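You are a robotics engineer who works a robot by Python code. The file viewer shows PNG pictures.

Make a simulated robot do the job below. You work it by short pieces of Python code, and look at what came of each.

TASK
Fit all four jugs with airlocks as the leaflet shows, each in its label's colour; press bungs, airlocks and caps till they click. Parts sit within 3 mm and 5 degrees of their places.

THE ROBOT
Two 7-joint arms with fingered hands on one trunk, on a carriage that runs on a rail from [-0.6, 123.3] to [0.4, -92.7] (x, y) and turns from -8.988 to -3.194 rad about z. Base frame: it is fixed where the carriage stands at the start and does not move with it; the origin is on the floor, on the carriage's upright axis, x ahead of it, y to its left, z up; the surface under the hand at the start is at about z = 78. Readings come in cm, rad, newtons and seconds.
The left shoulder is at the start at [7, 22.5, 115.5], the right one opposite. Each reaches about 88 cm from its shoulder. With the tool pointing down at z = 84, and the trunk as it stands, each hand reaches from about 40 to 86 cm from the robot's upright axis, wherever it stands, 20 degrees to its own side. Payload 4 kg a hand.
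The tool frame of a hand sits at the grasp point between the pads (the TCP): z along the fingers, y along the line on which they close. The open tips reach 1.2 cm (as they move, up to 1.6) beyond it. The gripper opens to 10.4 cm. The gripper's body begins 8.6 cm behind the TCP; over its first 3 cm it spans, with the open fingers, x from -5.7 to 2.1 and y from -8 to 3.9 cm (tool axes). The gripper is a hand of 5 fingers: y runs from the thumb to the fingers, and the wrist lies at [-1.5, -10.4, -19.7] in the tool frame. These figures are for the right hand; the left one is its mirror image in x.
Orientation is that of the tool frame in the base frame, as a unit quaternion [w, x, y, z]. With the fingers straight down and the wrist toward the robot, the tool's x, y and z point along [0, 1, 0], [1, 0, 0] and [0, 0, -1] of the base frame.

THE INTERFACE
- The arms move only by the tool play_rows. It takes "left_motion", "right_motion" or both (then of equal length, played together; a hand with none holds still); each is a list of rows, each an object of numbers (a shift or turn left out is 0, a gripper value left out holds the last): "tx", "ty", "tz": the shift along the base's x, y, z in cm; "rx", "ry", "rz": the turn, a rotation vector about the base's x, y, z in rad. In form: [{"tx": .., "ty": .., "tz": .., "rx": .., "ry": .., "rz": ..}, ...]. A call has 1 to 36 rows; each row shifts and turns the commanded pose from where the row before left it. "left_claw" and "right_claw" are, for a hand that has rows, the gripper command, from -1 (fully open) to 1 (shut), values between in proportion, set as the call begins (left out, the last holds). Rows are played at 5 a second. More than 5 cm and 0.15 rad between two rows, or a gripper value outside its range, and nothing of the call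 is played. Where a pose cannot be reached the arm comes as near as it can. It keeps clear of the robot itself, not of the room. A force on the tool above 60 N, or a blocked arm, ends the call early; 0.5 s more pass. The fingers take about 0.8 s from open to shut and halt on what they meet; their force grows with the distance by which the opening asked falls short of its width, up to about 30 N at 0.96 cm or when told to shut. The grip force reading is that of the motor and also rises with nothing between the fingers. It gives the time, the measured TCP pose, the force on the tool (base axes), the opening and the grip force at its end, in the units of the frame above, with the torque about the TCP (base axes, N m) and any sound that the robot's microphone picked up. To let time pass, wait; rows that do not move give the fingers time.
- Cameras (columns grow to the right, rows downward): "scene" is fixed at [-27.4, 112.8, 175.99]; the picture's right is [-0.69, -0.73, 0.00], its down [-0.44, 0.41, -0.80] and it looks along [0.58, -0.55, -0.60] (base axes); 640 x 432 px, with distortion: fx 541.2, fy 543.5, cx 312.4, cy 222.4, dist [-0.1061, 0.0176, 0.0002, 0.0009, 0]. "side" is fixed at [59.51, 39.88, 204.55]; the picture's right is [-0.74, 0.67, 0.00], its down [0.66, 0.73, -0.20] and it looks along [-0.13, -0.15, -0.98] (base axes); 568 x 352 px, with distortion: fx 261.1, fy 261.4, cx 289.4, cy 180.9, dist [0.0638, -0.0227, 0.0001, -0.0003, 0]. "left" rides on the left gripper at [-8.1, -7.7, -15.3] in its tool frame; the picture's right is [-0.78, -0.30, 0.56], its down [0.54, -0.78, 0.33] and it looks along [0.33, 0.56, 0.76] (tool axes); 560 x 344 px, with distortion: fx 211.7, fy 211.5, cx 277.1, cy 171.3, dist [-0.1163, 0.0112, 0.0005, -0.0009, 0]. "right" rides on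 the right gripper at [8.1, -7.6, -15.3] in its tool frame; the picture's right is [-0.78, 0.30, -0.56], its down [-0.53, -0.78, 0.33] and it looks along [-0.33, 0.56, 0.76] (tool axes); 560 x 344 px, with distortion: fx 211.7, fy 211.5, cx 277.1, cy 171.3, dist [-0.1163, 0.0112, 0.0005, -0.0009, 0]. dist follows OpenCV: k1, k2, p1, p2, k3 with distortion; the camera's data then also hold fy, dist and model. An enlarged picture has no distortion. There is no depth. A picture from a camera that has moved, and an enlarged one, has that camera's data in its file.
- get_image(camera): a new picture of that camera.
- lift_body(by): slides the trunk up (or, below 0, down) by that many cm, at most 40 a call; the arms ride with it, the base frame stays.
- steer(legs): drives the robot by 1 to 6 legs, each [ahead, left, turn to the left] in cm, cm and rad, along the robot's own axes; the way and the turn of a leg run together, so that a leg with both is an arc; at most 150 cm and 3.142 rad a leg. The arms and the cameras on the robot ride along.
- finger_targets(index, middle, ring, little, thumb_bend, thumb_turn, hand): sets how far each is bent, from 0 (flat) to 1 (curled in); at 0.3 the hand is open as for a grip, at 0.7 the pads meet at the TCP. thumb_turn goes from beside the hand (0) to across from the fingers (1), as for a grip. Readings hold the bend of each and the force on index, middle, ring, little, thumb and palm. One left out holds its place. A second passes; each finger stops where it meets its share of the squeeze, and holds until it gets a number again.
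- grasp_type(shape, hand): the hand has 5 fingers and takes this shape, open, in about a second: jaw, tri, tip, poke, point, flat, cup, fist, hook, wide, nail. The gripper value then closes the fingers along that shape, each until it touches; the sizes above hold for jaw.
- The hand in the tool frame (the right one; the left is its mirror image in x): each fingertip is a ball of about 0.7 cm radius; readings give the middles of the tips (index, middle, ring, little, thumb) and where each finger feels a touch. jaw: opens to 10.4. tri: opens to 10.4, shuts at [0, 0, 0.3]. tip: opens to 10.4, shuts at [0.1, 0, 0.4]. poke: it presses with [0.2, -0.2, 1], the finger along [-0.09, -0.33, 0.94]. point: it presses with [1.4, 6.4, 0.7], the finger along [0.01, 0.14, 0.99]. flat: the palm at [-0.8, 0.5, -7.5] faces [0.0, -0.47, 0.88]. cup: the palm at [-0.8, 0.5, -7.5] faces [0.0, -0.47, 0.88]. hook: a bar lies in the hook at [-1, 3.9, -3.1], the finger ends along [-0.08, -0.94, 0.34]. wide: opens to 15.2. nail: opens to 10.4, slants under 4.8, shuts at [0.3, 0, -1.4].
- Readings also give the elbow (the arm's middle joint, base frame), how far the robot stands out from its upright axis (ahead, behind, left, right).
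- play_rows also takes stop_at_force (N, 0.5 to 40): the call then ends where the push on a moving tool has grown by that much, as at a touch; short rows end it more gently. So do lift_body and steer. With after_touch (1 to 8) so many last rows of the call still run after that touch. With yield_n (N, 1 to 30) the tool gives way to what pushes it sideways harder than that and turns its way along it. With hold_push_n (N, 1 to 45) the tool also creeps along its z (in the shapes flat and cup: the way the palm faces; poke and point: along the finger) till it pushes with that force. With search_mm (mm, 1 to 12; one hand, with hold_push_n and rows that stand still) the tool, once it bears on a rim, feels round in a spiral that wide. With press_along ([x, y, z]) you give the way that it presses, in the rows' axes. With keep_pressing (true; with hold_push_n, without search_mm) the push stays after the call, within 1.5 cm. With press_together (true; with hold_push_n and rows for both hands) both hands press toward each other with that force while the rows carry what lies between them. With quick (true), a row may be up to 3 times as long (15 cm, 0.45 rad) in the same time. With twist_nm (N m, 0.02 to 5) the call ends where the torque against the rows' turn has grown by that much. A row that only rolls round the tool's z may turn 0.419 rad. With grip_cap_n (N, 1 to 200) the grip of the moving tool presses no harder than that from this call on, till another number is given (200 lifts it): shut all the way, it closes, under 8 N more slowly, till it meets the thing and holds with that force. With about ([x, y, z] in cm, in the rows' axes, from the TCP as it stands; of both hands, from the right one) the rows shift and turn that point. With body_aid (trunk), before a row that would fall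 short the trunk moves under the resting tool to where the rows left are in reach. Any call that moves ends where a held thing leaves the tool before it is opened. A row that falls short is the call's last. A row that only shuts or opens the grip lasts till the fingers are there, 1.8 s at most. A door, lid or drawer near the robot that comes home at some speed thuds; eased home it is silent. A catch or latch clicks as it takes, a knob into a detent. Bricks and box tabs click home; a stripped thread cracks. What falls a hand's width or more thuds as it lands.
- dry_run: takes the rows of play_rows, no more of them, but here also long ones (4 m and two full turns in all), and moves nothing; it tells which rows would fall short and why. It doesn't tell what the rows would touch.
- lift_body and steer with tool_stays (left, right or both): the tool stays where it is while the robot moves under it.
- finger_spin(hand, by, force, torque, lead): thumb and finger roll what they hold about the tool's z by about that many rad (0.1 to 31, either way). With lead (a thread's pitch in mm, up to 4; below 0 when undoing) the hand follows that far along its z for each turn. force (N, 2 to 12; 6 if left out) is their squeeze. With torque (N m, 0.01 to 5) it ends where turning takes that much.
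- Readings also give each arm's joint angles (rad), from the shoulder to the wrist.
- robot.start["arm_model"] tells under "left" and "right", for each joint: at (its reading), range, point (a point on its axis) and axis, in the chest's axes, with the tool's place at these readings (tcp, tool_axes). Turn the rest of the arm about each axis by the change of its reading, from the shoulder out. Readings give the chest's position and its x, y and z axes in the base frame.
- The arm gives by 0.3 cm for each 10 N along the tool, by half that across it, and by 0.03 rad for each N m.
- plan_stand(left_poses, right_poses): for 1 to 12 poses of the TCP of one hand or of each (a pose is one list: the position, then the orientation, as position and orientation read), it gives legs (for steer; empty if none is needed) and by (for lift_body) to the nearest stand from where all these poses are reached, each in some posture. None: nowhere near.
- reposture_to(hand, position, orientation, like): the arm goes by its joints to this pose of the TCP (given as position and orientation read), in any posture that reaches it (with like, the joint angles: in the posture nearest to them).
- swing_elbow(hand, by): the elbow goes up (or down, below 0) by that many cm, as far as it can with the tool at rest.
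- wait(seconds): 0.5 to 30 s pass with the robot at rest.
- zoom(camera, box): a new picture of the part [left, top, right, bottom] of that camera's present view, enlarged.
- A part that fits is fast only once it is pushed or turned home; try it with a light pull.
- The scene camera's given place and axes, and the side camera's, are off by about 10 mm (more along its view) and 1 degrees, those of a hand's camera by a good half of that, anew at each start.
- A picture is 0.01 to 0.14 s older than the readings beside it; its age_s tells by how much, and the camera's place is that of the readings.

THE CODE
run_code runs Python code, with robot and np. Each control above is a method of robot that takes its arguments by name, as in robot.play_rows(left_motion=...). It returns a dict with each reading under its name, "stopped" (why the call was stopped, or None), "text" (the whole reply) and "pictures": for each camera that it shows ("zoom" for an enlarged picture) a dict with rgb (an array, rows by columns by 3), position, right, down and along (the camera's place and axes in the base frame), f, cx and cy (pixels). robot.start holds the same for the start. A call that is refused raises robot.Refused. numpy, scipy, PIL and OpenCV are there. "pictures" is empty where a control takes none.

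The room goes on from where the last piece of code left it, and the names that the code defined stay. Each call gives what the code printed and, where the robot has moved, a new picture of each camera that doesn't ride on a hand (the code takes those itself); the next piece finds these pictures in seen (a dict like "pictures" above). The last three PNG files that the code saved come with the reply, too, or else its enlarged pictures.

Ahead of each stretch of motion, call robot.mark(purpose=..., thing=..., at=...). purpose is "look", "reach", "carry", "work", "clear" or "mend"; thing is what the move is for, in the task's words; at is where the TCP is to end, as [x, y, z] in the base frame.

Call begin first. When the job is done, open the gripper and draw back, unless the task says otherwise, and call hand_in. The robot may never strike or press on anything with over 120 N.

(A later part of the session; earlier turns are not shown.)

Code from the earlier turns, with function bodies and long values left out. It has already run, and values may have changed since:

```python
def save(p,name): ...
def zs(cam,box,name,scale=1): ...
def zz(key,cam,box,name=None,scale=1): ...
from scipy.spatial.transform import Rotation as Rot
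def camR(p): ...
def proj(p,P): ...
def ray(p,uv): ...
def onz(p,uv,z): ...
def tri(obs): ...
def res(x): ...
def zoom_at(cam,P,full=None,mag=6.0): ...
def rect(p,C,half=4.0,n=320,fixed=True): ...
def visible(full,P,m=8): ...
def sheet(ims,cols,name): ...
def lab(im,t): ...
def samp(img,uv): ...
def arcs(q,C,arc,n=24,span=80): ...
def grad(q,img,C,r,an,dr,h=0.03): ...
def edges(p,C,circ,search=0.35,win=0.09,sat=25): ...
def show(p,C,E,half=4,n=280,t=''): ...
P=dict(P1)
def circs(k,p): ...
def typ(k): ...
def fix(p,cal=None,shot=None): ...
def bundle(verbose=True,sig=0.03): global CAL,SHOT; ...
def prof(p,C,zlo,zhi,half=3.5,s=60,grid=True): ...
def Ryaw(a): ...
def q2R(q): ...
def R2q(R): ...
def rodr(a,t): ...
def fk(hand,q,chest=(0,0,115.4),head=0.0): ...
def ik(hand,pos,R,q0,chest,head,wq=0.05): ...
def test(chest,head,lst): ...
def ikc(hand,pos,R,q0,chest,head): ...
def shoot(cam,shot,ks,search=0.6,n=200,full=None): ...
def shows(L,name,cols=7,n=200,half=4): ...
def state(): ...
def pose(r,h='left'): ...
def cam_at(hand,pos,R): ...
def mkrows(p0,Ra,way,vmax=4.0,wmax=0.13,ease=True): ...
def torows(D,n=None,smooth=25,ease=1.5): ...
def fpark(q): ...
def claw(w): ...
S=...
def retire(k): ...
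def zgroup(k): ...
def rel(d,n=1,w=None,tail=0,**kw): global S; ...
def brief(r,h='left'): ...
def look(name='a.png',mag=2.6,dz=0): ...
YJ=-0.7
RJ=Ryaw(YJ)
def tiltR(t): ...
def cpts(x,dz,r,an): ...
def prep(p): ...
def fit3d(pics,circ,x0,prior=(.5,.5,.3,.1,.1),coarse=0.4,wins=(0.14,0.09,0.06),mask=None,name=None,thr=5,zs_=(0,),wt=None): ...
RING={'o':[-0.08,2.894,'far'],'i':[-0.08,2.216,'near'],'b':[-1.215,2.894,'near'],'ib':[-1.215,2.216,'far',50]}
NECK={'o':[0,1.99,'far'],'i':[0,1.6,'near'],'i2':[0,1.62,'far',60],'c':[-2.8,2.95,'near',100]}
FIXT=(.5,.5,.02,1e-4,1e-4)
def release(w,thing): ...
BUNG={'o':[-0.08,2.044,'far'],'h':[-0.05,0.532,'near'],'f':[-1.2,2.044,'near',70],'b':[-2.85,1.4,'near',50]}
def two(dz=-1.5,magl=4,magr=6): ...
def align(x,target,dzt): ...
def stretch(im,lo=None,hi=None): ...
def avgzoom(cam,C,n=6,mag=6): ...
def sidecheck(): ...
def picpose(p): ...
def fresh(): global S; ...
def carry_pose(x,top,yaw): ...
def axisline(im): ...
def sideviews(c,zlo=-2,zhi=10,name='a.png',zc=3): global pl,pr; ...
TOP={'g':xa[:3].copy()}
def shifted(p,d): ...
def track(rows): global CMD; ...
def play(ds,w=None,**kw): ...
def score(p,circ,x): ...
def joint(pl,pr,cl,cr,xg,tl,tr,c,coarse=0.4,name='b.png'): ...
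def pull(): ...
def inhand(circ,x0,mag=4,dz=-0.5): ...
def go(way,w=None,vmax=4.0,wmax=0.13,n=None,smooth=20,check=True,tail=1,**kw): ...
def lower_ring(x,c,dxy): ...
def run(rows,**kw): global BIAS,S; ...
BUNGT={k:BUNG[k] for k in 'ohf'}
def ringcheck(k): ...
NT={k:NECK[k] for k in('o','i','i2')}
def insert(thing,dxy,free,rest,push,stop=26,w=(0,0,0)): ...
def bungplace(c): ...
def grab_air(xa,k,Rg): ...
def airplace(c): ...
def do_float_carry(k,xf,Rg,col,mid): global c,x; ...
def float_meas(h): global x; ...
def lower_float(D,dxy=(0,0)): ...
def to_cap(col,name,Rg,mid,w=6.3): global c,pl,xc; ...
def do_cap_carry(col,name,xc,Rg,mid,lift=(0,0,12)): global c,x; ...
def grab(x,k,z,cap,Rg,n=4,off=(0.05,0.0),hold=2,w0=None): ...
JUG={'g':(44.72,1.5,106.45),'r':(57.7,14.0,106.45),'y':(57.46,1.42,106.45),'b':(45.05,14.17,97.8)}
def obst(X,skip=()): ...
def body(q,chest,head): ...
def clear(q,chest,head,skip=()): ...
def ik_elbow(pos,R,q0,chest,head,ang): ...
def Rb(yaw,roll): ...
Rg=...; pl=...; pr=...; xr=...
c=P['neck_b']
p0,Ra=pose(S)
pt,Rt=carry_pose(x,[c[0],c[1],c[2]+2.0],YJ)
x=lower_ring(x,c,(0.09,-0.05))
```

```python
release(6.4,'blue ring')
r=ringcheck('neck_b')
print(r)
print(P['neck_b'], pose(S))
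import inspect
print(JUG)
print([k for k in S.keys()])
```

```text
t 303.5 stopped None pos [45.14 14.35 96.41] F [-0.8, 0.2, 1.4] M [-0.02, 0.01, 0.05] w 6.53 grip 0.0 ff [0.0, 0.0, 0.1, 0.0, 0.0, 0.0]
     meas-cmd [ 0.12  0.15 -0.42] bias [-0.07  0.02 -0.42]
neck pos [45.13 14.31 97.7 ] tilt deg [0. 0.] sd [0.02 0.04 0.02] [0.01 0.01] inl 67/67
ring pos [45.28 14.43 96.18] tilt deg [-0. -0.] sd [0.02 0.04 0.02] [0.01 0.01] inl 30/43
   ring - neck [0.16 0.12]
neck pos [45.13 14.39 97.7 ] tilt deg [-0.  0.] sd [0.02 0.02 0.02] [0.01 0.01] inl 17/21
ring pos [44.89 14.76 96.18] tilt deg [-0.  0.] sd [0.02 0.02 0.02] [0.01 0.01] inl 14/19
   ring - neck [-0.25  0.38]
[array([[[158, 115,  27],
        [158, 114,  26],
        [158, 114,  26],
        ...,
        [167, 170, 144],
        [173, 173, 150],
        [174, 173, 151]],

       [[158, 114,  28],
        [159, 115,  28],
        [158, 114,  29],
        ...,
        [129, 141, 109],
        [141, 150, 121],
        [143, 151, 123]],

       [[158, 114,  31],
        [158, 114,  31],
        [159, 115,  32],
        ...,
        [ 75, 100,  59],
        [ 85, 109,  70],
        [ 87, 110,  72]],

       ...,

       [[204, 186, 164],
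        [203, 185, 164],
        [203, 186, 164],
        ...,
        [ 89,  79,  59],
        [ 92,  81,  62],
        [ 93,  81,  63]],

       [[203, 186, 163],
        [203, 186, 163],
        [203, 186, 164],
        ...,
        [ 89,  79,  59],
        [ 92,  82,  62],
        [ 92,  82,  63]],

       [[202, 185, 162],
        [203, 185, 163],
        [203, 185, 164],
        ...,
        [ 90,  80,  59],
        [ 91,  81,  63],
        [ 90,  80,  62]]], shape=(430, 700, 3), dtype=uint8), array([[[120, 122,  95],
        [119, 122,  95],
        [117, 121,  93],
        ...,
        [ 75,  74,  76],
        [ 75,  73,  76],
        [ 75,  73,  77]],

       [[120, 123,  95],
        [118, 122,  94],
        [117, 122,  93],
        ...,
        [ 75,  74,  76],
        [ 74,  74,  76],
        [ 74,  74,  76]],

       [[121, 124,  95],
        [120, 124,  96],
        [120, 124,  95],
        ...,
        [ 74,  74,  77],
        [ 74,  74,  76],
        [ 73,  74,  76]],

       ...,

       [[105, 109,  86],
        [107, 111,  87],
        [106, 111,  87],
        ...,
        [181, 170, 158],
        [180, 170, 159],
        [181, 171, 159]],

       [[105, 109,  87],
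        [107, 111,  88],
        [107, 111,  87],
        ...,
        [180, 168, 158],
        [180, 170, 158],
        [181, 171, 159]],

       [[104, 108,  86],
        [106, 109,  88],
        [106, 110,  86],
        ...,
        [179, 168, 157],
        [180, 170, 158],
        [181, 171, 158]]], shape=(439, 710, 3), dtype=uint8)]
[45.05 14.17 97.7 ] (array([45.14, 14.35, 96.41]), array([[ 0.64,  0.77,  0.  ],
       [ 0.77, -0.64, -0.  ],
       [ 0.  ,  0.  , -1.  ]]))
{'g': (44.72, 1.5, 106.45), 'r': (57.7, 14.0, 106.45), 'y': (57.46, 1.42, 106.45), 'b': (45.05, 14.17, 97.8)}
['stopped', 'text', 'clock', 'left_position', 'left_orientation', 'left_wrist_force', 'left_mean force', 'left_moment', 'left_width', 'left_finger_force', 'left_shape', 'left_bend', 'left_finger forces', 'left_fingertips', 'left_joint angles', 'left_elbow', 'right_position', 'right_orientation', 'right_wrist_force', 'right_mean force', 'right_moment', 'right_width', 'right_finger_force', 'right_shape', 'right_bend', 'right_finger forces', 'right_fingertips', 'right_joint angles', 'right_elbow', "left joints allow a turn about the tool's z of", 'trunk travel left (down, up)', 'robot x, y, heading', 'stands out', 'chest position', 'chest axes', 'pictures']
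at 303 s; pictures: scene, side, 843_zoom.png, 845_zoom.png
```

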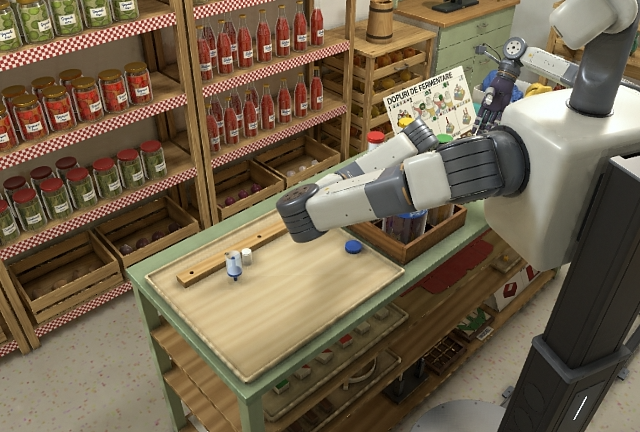

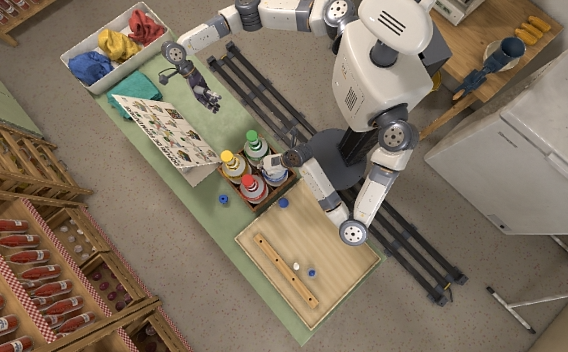

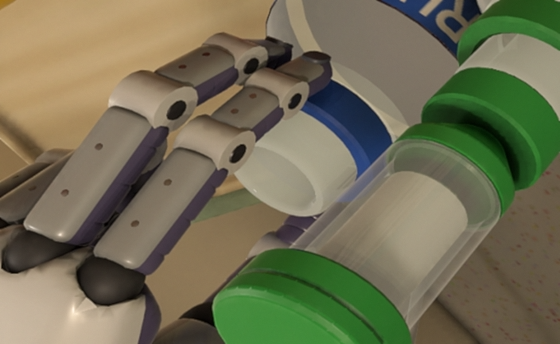

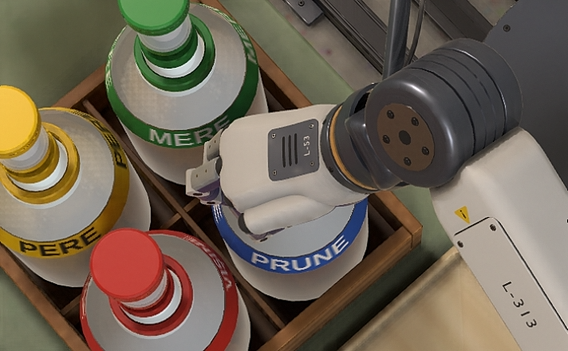

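```python
def handpts(p,R):
    T=lambda a:p+np.array(a,float)@R.T
    return [('wrist',T([[1.5,-10.4,-19.7]]),5.6),('flange',T([[1.5,-7.4,-15.7],[1.5,-5.6,-13.3]]),4.6),('palm',T([[1.5,-2,-9.5],[1.5,1,-7],[0,-4.5,-6]]),3.9),('cam',T([[-8.66,-8.6,-16.55],[-6,-8,-16],[-4,-7.5,-15.5]]),2.0),('fing',T([[0,4.4,-1],[0,5,-4],[0,-4.2,-1],[4,2,-4.5]]),1.8),('tips',T([[0,4,0.5],[0,-4,0.5],[1.1,4,0.5]]),0.8)]
def pathclear(way,skip=(),held=None,**kw):
    p,R=pose(S); rows=torows(mkrows(p,R,way,kw.get('vmax',4.0),0.13),smooth=kw.get('smooth',20)); out=[]
    for r in rows:
        p=p+[r['tx'],r['ty'],r['tz']]; R=Rot.from_rotvec([r['rx'],r['ry'],r['rz']]).as_matrix()@R
        L=handpts(p,R)+([('held',p+np.array(held[0],float)@R.T,held[1])] if held else [])
        b=min((round(float(d.min()-rr),1),nm,k) for nm,X,rr in L for k,d in obst(X,skip).items()); out.append((p.round(1).tolist(),b))
    return out
way=[((45.14,14.35,102),Ryaw(-0.7)),((46.5,14.2,111),Ryaw(-0.75)),((52,13.3,112.5),Ryaw(-0.95)),((62,10.5,112),Ryaw(-1.3))]
o=pathclear(way,skip=('b',))
for a in o: print(a)
assert min(a[1][0] for a in o)>2.5
robot.mark(purpose='reach',thing='blue bung',at=[71.46,6.46,80.74])
go(way,tail=1)
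print(S['left_joint angles'],S['left_elbow'],S['chest position'])
print(clear(np.array(S['left_joint angles']),S['chest position'],S['robot x, y, heading'][2])[:4])
r=ringcheck('neck_b'); sheet(r,2,'a.png')
```

```text
([45.1, 14.4, 97.7], (4.6, 'fing', 'r'))
([45.2, 14.3, 100.4], (4.5, 'fing', 'r'))
([45.5, 14.3, 104.3], (4.6, 'fing', 'r'))
([46.1, 14.2, 108.2], (5.0, 'tips', 'r'))
([47.7, 14.0, 111.0], (5.2, 'tips', 'r'))
([51.0, 13.4, 112.1], (4.8, 'tips', 'r'))
([54.7, 12.5, 112.4], (5.0, 'tips', 'r'))
([58.3, 11.5, 112.2], (4.4, 'tips', 'r'))
([60.8, 10.8, 112.1], (4.3, 'tips', 'r'))
([62.0, 10.5, 112.0], (4.3, 'tips', 'r'))
t 306.1 stopped None pos [ 62.02  10.41 111.93] F [-0.5, 0.4, 0.5] M [0.0, -0.01, 0.01] w 6.53 grip 0.2 ff [0.0, 0.0, 0.0, 0.1, 0.1, 0.0]
     meas-cmd [-0.04 -0.03 -0.48] bias [-0.06  0.   -0.44]
[1.241, 0.56, -0.894, 1.52, 1.33, -1.391, -0.15] [46.95, 46.58, 117.98] [-0.11, 21.8, 126.51]
[(4.8, 'fing', 'r'), (6.5, 'fing', 'y'), (7.7, 'palm', 'r'), (11.0, 'palm', 'y')]
neck pos [45.14 14.33 97.7 ] tilt deg [0. 0.] sd [0.01 0.04 0.02] [0.01 0.01] inl 80/89
ring pos [45.22 14.6  96.19] tilt deg [-0. -0.] sd [0.01 0.04 0.02] [0.01 0.01] inl 52/65
   ring - neck [0.07 0.27]
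neck pos [44.99 14.15 97.7 ] tilt deg [ 0. -0.] sd [0.01 0.01 0.02] [0.01 0.01] inl 80/94
ring pos [45.11 14.2  96.18] tilt deg [-0.  0.] sd [0.01 0.01 0.02] [0.01 0.01] inl 105/108
   ring - neck [0.12 0.05]
at 306 s; pictures: scene, side, a.png
```

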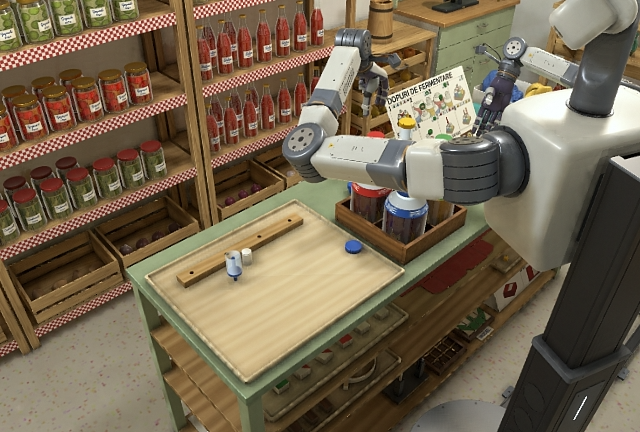

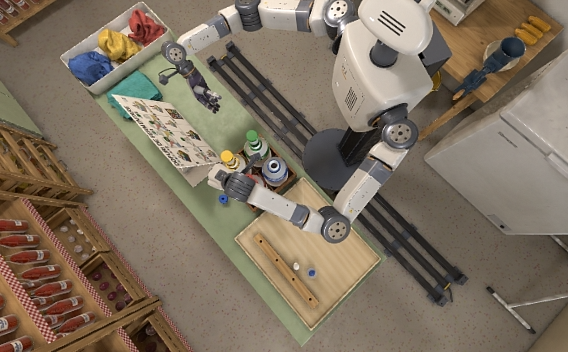

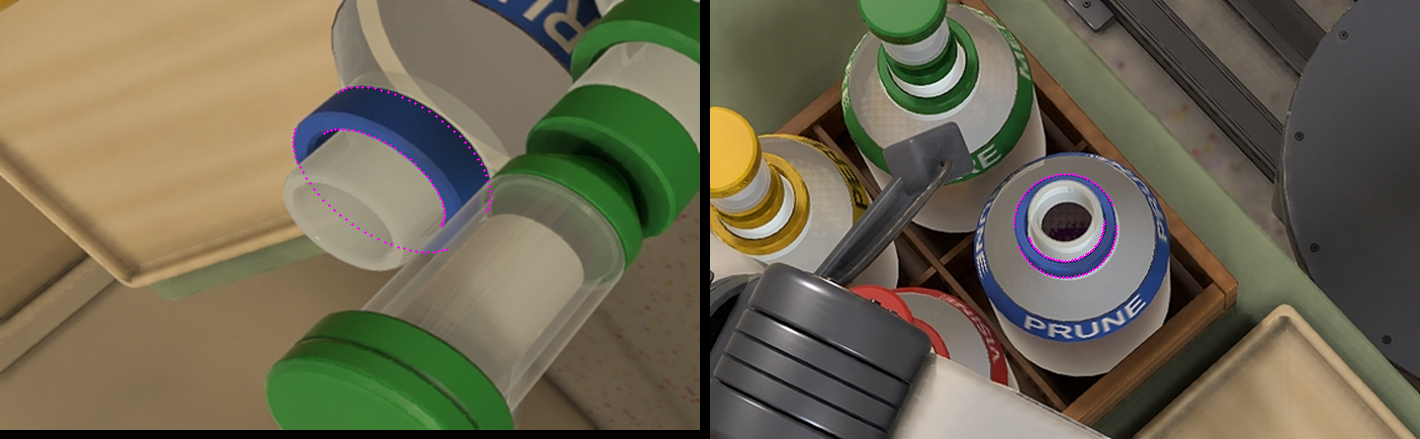

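```python
robot.mark(purpose='reach',thing='blue bung',at=[71.46,6.46,80.74])
S=robot.steer(legs=[[0,0,-0.45]],tool_stays='left'); brief(S); CMD=None; BIAS=np.zeros(3)
print(S['robot x, y, heading'],S['chest position'],S['left_joint angles'],S['left_elbow'],S['right_position'])
print(clear(np.array(S['left_joint angles']),S['chest position'],S['robot x, y, heading'][2])[:4])
Rg=Rb(-1.7,0.03)
way=[((69.5,7.3,111),Rb(-1.62,0.03)),((71.6,6.46,105),Rg),((71.6,6.46,96),Rg),((71.46,6.46,83.8),Rg)]
for a in pathclear(way): print(a)
p0,Ra=pose(S)
d=robot.dry_run(left_motion=torows(mkrows(p0,Ra,way)))
print(d['text']); print({k:v for k,v in d.items() if k not in('text','pictures')})
ps=zoom_at('side',P['bung_b']); xb,im=fit3d([ps],BUNGT,P['bung_b'],prior=FIXT,name='bung side'); sheet(im,1,'a.png')
```

```text
t 310.2 stopped None pos [ 62.05  10.68 111.93] F [-0.1, -0.3, -0.8] M [-0.01, 0.02, 0.01] w 6.53 grip 0.0 ff [0.0, 0.0, 0.1, 0.0, 0.1, 0.0]
[0.04, 21.8, -0.804] [-0.11, 21.79, 126.51] [0.902, 1.351, -0.649, 1.902, 1.534, -1.218, -0.019] [49.71, 49.63, 122.34] [24.04, -34.72, 104.84]
[(4.7, 'fing', 'r'), (6.4, 'fing', 'y'), (7.5, 'palm', 'r'), (10.9, 'palm', 'y')]
([63.1, 10.2, 111.8], (4.5, 'tips', 'r'))
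([65.2, 9.3, 111.5], (5.7, 'tips', 'r'))
([68.2, 7.9, 111.0], (8.2, 'fing', 'r'))
([70.3, 7.0, 108.5], (8.9, 'fing', 'y'))
([71.4, 6.5, 104.6], (8.8, 'fing', 'leaf'))
([71.6, 6.5, 100.5], (8.0, 'fing', 'leaf'))
([71.6, 6.5, 96.3], (6.2, 'cam', 'r'))
([71.6, 6.5, 92.1], (3.4, 'cam', 'r'))
([71.5, 6.5, 88.0], (2.8, 'cam', 'r'))
([71.5, 6.5, 85.2], (2.7, 'cam', 'r'))
([71.5, 6.5, 83.8], (2.7, 'cam', 'r'))
every row is in reach
left fingertips at the last pose, as now bent (base frame): [[70.2, 2.7, 83.4], [71.9, 2.4, 83.4], [74.2, 6.8, 89.2], [75.4, 6.8, 89.9], [72.0, 10.5, 83.5]]
{'stopped': None, 'every row is in reach': '', 'left fingertips at the last pose, as now bent (base frame)': [[70.2, 2.7, 83.4], [71.9, 2.4, 83.4], [74.2, 6.8, 89.2], [75.4, 6.8, 89.9], [72.0, 10.5, 83.5]]}
bung side pos [71.45  6.46 80.93] tilt deg [-0.  0.] sd [0.01 0.01 0.02] [0.01 0.01] inl 107/108
at 310 s; pictures: scene, side, a.png
```

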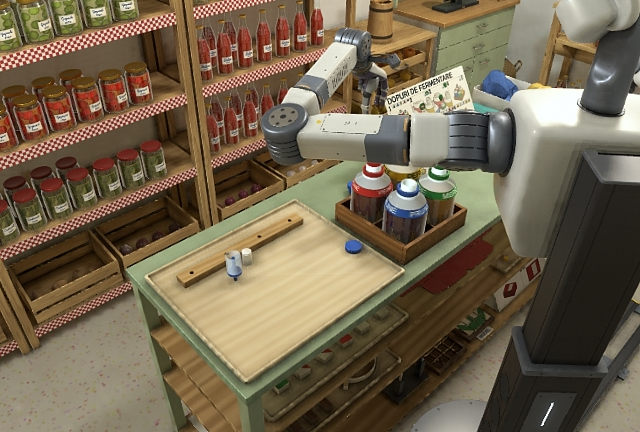

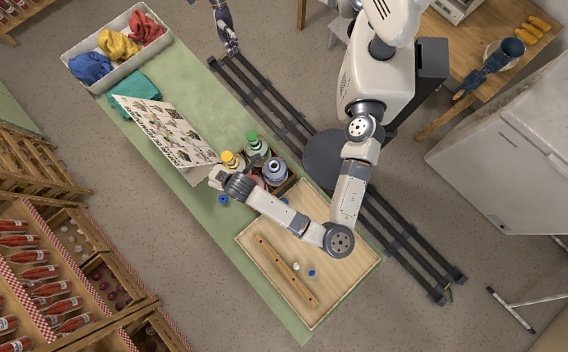

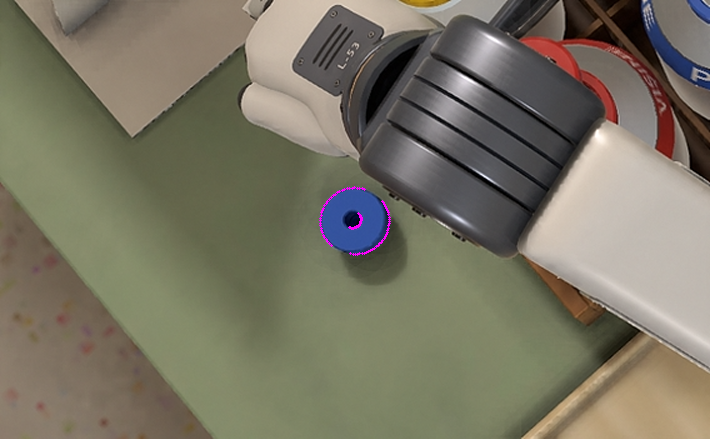

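```python
import types
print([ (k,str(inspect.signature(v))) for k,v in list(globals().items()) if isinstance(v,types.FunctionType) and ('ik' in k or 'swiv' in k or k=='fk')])
from scipy.optimize import least_squares
q0=np.array(S['left_joint angles']); ch=S['chest position']; hd=S['robot x, y, heading'][2]
def ikq(p,R,q,eq=None):
    def f(z):
        pp,RR,J=fk('left',z,ch,hd)
        return np.r_[pp-p,30*Rot.from_matrix(RR@R.T).as_rotvec(),0.05*(z-q),([] if eq is None else [0.02*(J[3][2]-eq)])]
    return least_squares(f,q).x
for yaw,roll in [(-1.7,0.03),(-1.8,0.0),(-1.8,0.05),(-1.9,0.0)]:
    Rg=Rb(yaw,roll)
    for eq in (None,120,108,100,95):
        q=q0.copy()
        for z in (110,100,90,80.74): q=ikq(np.array([71.46,6.46,z]),Rg,q,None if eq is None else eq+(z-80.74)*0.5)
        print(yaw,roll,eq,q.round(2),fk('left',q,ch,hd)[2][3].round(1),clear(q,ch,hd)[:3])
```

```text
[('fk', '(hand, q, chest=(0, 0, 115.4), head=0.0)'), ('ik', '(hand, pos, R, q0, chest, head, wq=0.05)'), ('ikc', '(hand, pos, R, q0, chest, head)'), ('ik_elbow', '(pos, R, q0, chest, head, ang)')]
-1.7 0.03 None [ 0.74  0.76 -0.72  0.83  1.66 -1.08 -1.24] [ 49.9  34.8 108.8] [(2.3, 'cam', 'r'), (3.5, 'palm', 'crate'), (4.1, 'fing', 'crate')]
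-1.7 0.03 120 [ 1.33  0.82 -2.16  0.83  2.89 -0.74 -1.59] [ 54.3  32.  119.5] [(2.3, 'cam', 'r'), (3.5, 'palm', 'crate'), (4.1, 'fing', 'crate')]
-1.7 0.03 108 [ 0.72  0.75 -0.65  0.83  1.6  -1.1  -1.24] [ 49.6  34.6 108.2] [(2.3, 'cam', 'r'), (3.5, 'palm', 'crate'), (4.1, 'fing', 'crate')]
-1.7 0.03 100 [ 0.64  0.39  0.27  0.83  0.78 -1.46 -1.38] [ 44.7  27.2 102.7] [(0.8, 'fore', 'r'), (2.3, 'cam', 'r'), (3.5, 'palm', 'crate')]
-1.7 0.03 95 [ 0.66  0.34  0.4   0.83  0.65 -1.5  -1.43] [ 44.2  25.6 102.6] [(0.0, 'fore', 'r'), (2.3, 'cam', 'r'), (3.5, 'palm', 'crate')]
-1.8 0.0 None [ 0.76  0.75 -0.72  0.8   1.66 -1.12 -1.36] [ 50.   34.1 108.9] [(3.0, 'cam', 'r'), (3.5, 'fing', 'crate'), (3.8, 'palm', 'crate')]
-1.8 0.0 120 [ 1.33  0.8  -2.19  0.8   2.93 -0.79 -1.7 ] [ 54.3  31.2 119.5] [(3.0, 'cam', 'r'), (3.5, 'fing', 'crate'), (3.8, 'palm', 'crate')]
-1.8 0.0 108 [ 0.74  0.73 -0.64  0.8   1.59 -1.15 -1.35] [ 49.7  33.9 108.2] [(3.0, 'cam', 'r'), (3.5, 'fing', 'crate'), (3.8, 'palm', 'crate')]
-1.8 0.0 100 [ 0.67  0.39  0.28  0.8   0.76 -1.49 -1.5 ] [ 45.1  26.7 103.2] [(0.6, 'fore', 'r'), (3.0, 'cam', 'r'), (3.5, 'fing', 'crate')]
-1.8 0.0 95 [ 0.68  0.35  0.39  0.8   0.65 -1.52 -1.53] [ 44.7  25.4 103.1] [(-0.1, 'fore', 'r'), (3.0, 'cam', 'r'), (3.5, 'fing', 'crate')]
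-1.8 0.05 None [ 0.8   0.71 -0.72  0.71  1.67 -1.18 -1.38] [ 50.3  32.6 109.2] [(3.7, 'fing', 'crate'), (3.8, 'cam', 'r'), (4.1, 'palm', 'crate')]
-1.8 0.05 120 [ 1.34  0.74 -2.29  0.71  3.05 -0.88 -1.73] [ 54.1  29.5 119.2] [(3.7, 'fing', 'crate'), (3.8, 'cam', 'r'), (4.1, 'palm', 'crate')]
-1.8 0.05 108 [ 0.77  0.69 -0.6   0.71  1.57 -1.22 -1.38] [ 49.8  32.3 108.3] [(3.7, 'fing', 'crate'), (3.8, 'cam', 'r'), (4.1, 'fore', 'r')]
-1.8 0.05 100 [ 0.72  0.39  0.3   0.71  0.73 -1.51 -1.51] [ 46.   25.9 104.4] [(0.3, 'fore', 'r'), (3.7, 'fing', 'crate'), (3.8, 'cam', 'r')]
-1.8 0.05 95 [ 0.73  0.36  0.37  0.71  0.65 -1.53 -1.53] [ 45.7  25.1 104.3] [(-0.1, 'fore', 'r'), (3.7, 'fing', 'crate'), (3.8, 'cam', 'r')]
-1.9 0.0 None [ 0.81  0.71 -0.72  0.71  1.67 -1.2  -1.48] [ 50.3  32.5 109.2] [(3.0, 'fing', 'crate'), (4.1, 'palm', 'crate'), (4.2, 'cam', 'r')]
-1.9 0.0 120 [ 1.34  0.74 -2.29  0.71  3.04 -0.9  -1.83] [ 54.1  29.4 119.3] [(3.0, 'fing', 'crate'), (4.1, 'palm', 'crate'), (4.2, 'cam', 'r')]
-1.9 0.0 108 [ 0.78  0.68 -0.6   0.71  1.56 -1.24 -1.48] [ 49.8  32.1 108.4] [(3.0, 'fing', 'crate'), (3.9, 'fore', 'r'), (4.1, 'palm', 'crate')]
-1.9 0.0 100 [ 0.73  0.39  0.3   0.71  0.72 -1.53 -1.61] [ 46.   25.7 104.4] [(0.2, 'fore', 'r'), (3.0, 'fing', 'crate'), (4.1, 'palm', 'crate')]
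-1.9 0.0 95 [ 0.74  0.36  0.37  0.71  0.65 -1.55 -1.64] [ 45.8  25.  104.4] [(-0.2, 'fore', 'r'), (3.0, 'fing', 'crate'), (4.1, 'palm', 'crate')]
at 310 s; pictures: none, as the robot has not moved
```

```python
Rg=Rb(-1.79,0.02)
def armclear(skip=()): 
    c_=clear(np.array(S['left_joint angles']),S['chest position'],S['robot x, y, heading'][2],skip); print('  elbow',S['left_elbow'],c_[:3],[a for a in c_ if a[1] in('fore','upper','wrist')][:2]); return c_
way=[((69.5,7.3,111.3),Rb(-1.68,0.02)),((71.6,6.46,105),Rg),((71.55,6.46,94),Rg)]
assert min(a[1][0] for a in pathclear(way))>2.8
go(way,tail=0)
c_=armclear()
assert min(a[0] for a in c_ if a[1] in('fore','upper','wrist'))>6 and S['left_elbow'][1]>33
go([((71.46,6.46,83.8),Rg)],tail=1)
c_=armclear()
pl=zoom_at('left',P['bung_b']+[0,0,-1],mag=3.5); xb,im=fit3d([pl],BUNGT,P['bung_b'],prior=FIXT,name='bung L'); 
g=robot.get_image(camera='left')['pictures']['left']
sheet(im+[g['rgb']],2,'a.png')
```

```text
Traceback (most recent call last):
  File "code98", line 6, in <module>
    go(way,tail=0)
    ~~^^^^^^^^^^^^
  File "code57", line 14, in go
    pf,Ra=fresh(); p0=0.7*(CMD[0]+BIAS)+0.3*pf
                           ~~~^^^
TypeError: 'NoneType' object is not subscriptable
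at 310 s; pictures: none, as the robot has not moved
```

```python
CMD=list(fresh()); BIAS=np.zeros(3)
go(way,tail=0)
c_=armclear()
assert min(a[0] for a in c_ if a[1] in('fore','upper','wrist'))>6 and S['left_elbow'][1]>33
go([((71.46,6.46,83.8),Rg)],tail=1)
c_=armclear()
pl=zoom_at('left',P['bung_b']+[0,0,-1],mag=3.5); xb,im=fit3d([pl],BUNGT,P['bung_b'],prior=FIXT,name='bung L'); 
g=robot.get_image(camera='left')['pictures']['left']
sheet(im+[g['rgb']],2,'a.png')
```

```text
t 312.4 stopped None pos [71.63  6.44 94.2 ] F [0.0, 0.1, 0.8] M [0.01, 0.01, 0.0] w 6.53 grip 0.1 ff [0.0, 0.0, 0.0, 0.0, 0.0, 0.1]
     meas-cmd [ 0.08 -0.02  0.2 ] bias [ 0.02 -0.01  0.06]
  elbow [51.78, 37.87, 113.68] [(5.1, 'cam', 'r'), (6.5, 'fing', 'y'), (7.9, 'fing', 'leaf')] [(8.4, 'fore', 'r'), (11.7, 'wrist', 'r')]
t 314.0 stopped None pos [71.54  6.52 83.75] F [0.0, -0.3, -0.3] M [0.04, -0.03, -0.02] w 6.53 grip 0.0 ff [0.0, 0.0, 0.0, 0.0, 0.1, 0.0]
     meas-cmd [ 0.16  0.08 -0.01] bias [0.06 0.02 0.04]
  elbow [50.63, 35.25, 109.71] [(3.5, 'cam', 'r'), (3.6, 'fing', 'crate'), (5.0, 'fore', 'r')] [(5.0, 'fore', 'r'), (10.0, 'wrist', 'r')]
bung L pos [71.32  6.03 80.93] tilt deg [0. 0.] sd [0.01 0.01 0.02] [0.01 0.01] inl 94/105
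at 314 s; pictures: scene, side, a.png
```

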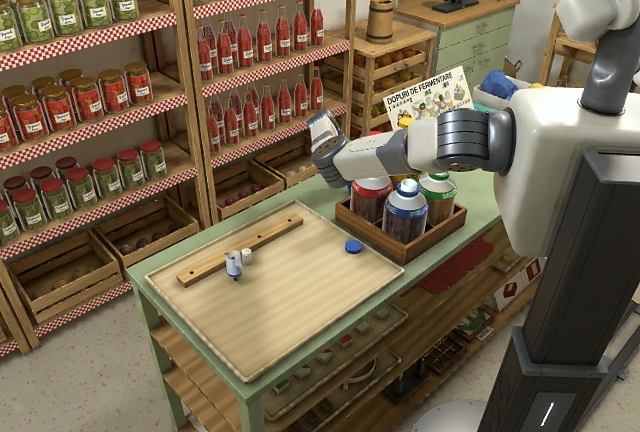

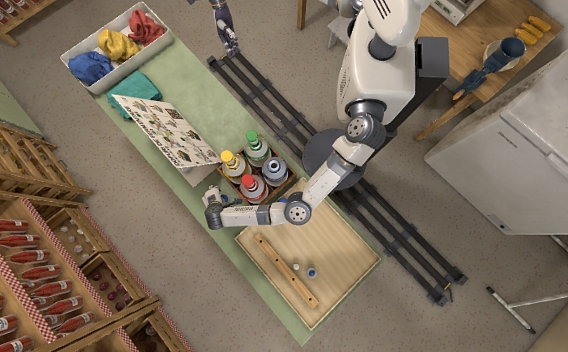

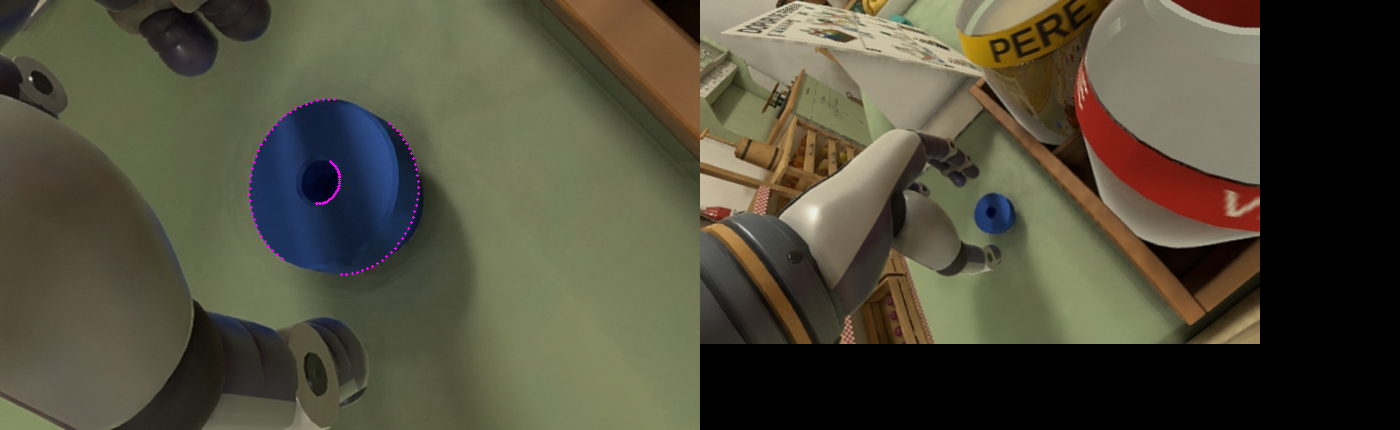

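```python
grab(xb,'bung_b',80.92-0.18,30,Rg)
armclear()
x=inhand(BUNGT,xb,dz=-1)
```

```text
t 315.1 stopped None pos [71.37  6.02 80.78] F [0.5, -0.6, 0.0] M [-0.02, 0.0, -0.03] w 6.53 grip 0.1 ff [0.0, 0.1, 0.0, 0.0, 0.0, 0.0]
     meas-cmd [0.11 0.03 0.08] bias [0.08 0.02 0.05]
t 317.1 stopped None pos [71.37  6.01 80.79] F [0.1, -0.5, -0.7] M [-0.03, -0.01, 0.03] w 2.85 grip 30.0 ff [14.5, 11.2, 0.0, 0.1, 27.2, 0.1]
     meas-cmd [0.11 0.02 0.09] bias [0.08 0.02 0.05]
[[-0.9, 2.16, 0.42], [0.93, 1.98, 0.3], [2.55, -0.73, -5.85], [3.62, -0.83, -6.52], [-0.03, -2.56, 0.26]]
  elbow [49.81, 33.06, 108.85] [(3.0, 'cam', 'r'), (3.5, 'fing', 'crate'), (3.8, 'palm', 'crate')] [(4.1, 'fore', 'r'), (9.5, 'wrist', 'r')]
held pos [71.26  6.16 80.96] tilt deg [-0.03 -1.79] sd [0.02 0.02 0.04] [0.7  0.74] inl 97/102
in hand [-0.1   0.05 -0.28]
at 317 s; pictures: scene, side, c.png
```

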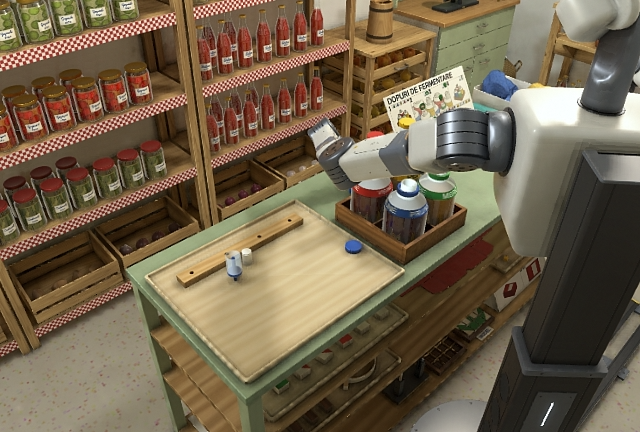

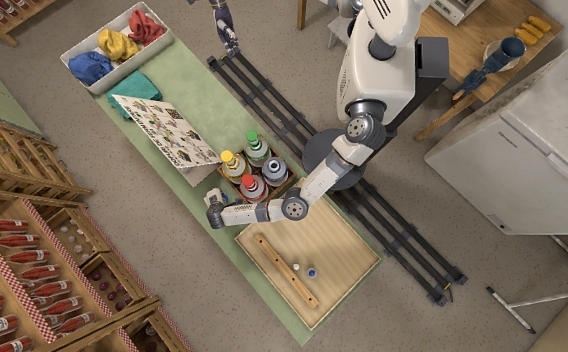

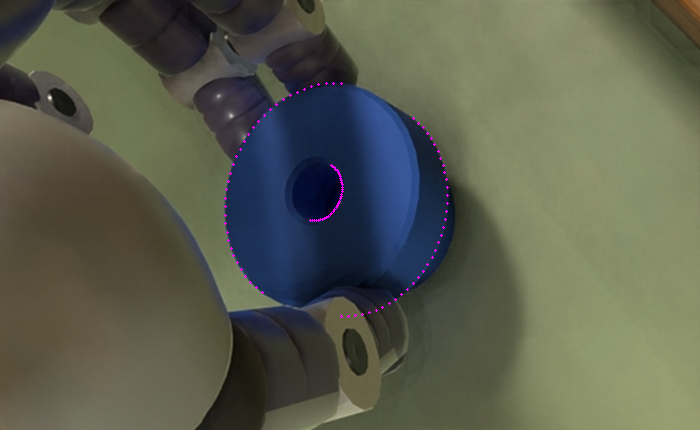

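```python
x[3:]*=0.5
c=np.array([45.1,14.18,97.70]); P['neck_b']=c.copy()
pt,Rt=carry_pose(x,[c[0],c[1],c[2]+3.6],YJ)
print(pt,Rt)
robot.mark(purpose='carry',thing='blue bung',at=[float(pt[0]),float(pt[1]),float(pt[2]-1.3)])
p0,Ra=pose(S)
way=[((p0[0]+0.1,p0[1]+0.1,92),Ra),((71.5,6.3,105),Ra),((69.3,7.3,112),Rb(-1.66,0.02)),((62,10.5,112.8),Ryaw(-1.3))]
o=pathclear(way,held=([[0,0,1.2]],1.9)); print(min(a[1] for a in o)); 
for a in o[-7:]: print(a)
assert min(a[1][0] for a in o)>2.5
go(way,tail=1); armclear()
assert not S['stopped'] and S['left_width']>2.5
S=robot.steer(legs=[[0,0,0.45]],tool_stays='left'); brief(S); CMD=list(fresh()); BIAS=np.zeros(3)
print(S['robot x, y, heading'],S['chest position'],S['left_joint angles'],S['right_position']); armclear()
```

```text
[ 45.12  14.28 101.02] [[ 0.64  0.76 -0.03]
 [ 0.76 -0.64 -0.03]
 [-0.04 -0.   -1.  ]]
(3.5, 'cam', 'r')
([71.4, 6.3, 104.0], (8.6, 'fing', 'leaf'))
([70.6, 6.7, 107.7], (8.6, 'fing', 'y'))
([69.3, 7.3, 111.0], (8.9, 'fing', 'y'))
([67.1, 8.2, 112.2], (7.9, 'held', 'r'))
([64.6, 9.4, 112.5], (5.8, 'held', 'r'))
([62.9, 10.1, 112.7], (4.6, 'held', 'r'))
([62.0, 10.5, 112.8], (4.2, 'held', 'r'))
t 320.1 stopped None pos [ 61.98  10.46 112.95] F [-0.6, 0.1, -0.3] M [0.01, -0.06, -0.01] w 2.58 grip 30.1 ff [16.7, 12.0, 0.0, 0.1, 28.3, 0.1]
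     meas-cmd [0.07 0.03 0.18] bias [0.08 0.03 0.09]
  elbow [50.26, 49.61, 122.38] [(5.6, 'fing', 'r'), (7.1, 'fing', 'y'), (8.5, 'palm', 'r')] [(20.9, 'wrist', 'r'), (21.1, 'fore', 'r')]
t 324.2 stopped None pos [ 62.06  10.31 112.92] F [0.2, -0.1, 0.3] M [0.02, 0.01, 0.0] w 2.55 grip 29.6 ff [16.8, 13.9, 0.0, 0.0, 28.2, 0.0]
[-0.07, 21.53, -0.352] [-0.17, 21.9, 126.44] [1.255, 0.552, -0.883, 1.506, 1.339, -1.408, -0.155] [46.13, -18.79, 104.75]
  elbow [46.7, 46.24, 118.21] [(5.6, 'fing', 'r'), (7.2, 'fing', 'y'), (8.5, 'palm', 'r')] [(20.1, 'fore', 'r'), (21.0, 'wrist', 'r')]
at 324 s; pictures: scene, side
```

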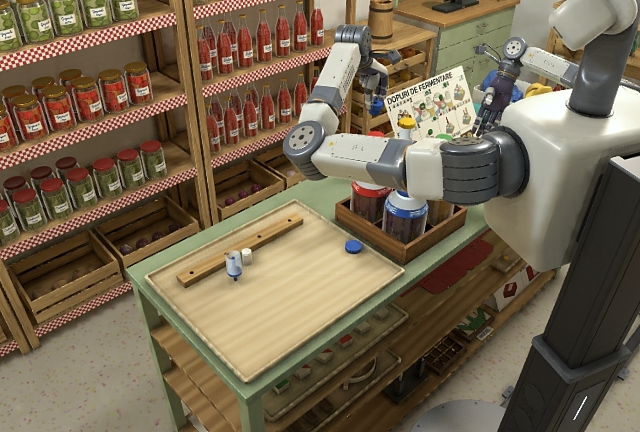

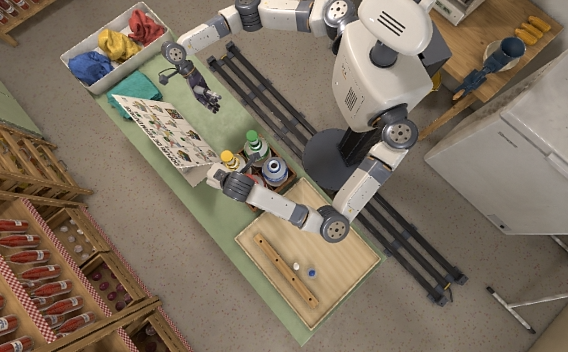

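```python
p0,Ra=fresh()
x0=np.r_[p0+Ra@np.array([-0.1,0.05,-0.28]),0,0]
x=inhand(BUNGT,x0,dz=-1)
print(S['left_fingertips'],S['left_bend'])
r=ringcheck('neck_b')
pr=zoom_at('right',p0+[0,0,-1],mag=5); pr['shot']='right2'
sheet([r[0],pr['rgb']],2,'a.png')
print(BUNG,BUNGT)
```

```text
held pos [ 61.9   10.21 113.18] tilt deg [0.33 0.04] sd [0.02 0.02 0.04] [0.74 0.61] inl 92/97
in hand [-0.19  0.06 -0.29]
[[-0.86, 2.24, 0.36], [0.9, 1.84, 0.36], [2.52, -0.41, -6.61], [3.76, -0.42, -7.0], [-0.09, -2.54, 0.24]] [0.58, 0.62, 1.0, 1.0, 0.56, 1.0]
neck pos [45.14 14.31 97.7 ] tilt deg [0. 0.] sd [0.01 0.04 0.02] [0.01 0.01] inl 79/85
ring pos [45.22 14.58 96.19] tilt deg [-0.  0.] sd [0.01 0.04 0.02] [0.01 0.01] inl 54/62
   ring - neck [0.08 0.27]
neck pos [45.   14.16 97.7 ] tilt deg [ 0. -0.] sd [0.01 0.01 0.02] [0.01 0.01] inl 78/95
ring pos [45.12 14.21 96.18] tilt deg [-0.  0.] sd [0.01 0.01 0.02] [0.01 0.01] inl 103/108
   ring - neck [0.12 0.05]
{'o': [-0.08, 2.044, 'far'], 'h': [-0.05, 0.532, 'near'], 'f': [-1.2, 2.044, 'near', 70], 'b': [-2.85, 1.4, 'near', 50]} {'o': [-0.08, 2.044, 'far'], 'h': [-0.05, 0.532, 'near'], 'f': [-1.2, 2.044, 'near', 70]}
at 324 s; pictures: c.png, a.png
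```

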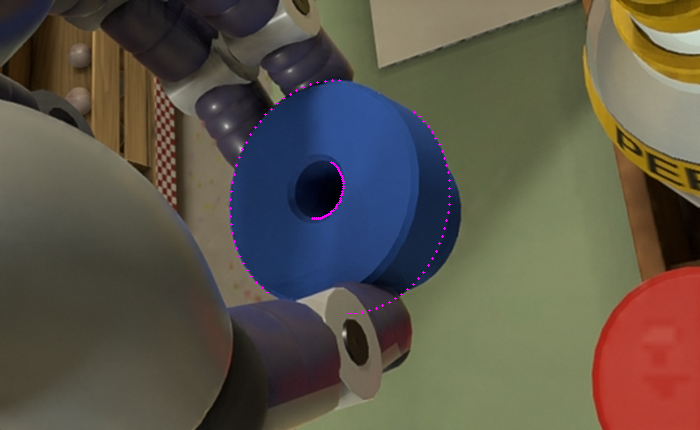

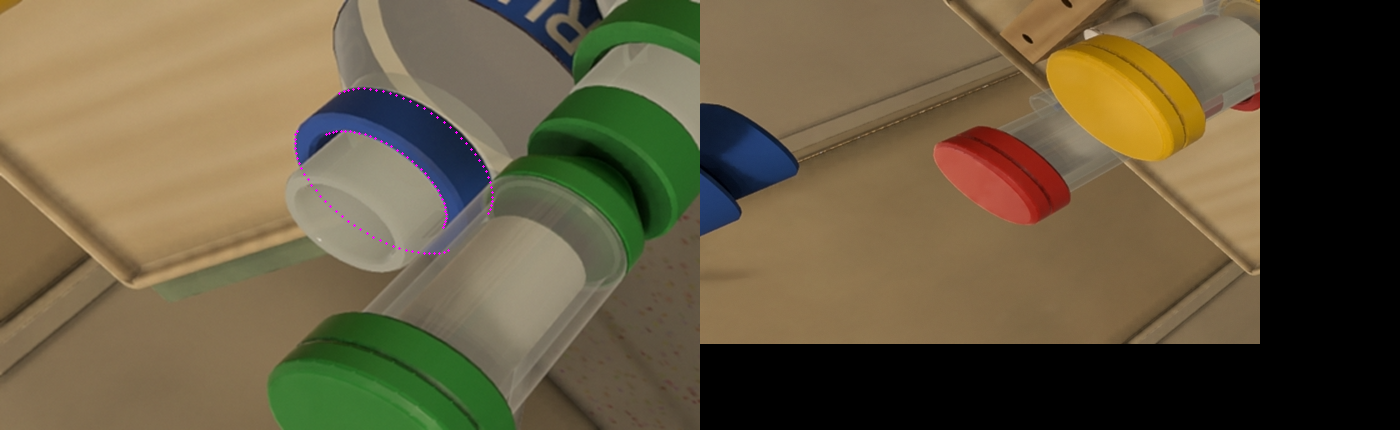

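```python
Rt_old=Rt
pt,Rt=carry_pose(x,[c[0],c[1],c[2]+3.6],YJ)
Rt=Rot.from_rotvec(0.25*Rot.from_matrix(Rt_old@Rt.T).as_rotvec()).as_matrix()@Rt
print(pt,Rt)
robot.mark(purpose='carry',thing='blue bung',at=[float(pt[0]),float(pt[1]),float(pt[2]-1.3)])
way=[((52,13.3,112.8),Ryaw(-0.95)),((46.3,14.2,110.5),Ryaw(-0.73)),(pt+[0,0,3.5],Rt),(pt,Rt)]
o=pathclear(way,skip=('b',),held=([[0,0,1.2]],1.9)); print(min(a[1] for a in o))
assert min(a[1][0] for a in o)>2.5
go(way,tail=2)
sideviews(c,-4,5,zc=1)
x=joint(pl,pr,BUNGT,BUNG,[c[0],c[1],c[2]+3.5],{'i':NECK['i'],'o':[0,1.99,'near',80]},NT,c)
```

```text
[ 45.18  14.36 101.01] [[ 0.64  0.76 -0.  ]
 [ 0.76 -0.64 -0.01]
 [-0.01  0.01 -1.  ]]
(3.3, 'held', 'r')
t 326.6 stopped None pos [ 45.35  14.29 101.01] F [-0.4, -0.4, -0.4] M [-0.01, 0.01, 0.05] w 2.55 grip 29.8 ff [16.2, 14.3, 0.0, 0.0, 28.3, 0.0]
     meas-cmd [ 0.17 -0.07  0.  ] bias [ 0.05 -0.02  0.  ]
slope 0.471
slope 1.741
target L pos [45.17 14.27 97.7 ] tilt deg [-0. -0.] sd [0.01 0.01 0.02] [0.01 0.01] inl 51/59
target R pos [45.15 14.3  97.7 ] tilt deg [0. 0.] sd [0.02 0.04 0.02] [0.01 0.01] inl 52/59
part L pos [ 45.12  14.19 101.33] tilt deg [0.06 0.38] sd [0.04 0.01 0.05] [0.78 0.64] inl 91/94
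   along ray 0.14, side 0.06
part L+R pos [ 45.24  14.19 101.15] tilt deg [ 0.36 -0.13] sd [0.01 0.01 0.01] [0.41 0.41] inl 142/168
offset of top [0.14 0.01] height 3.45
at 327 s; pictures: scene, side, a.png, b.png
```

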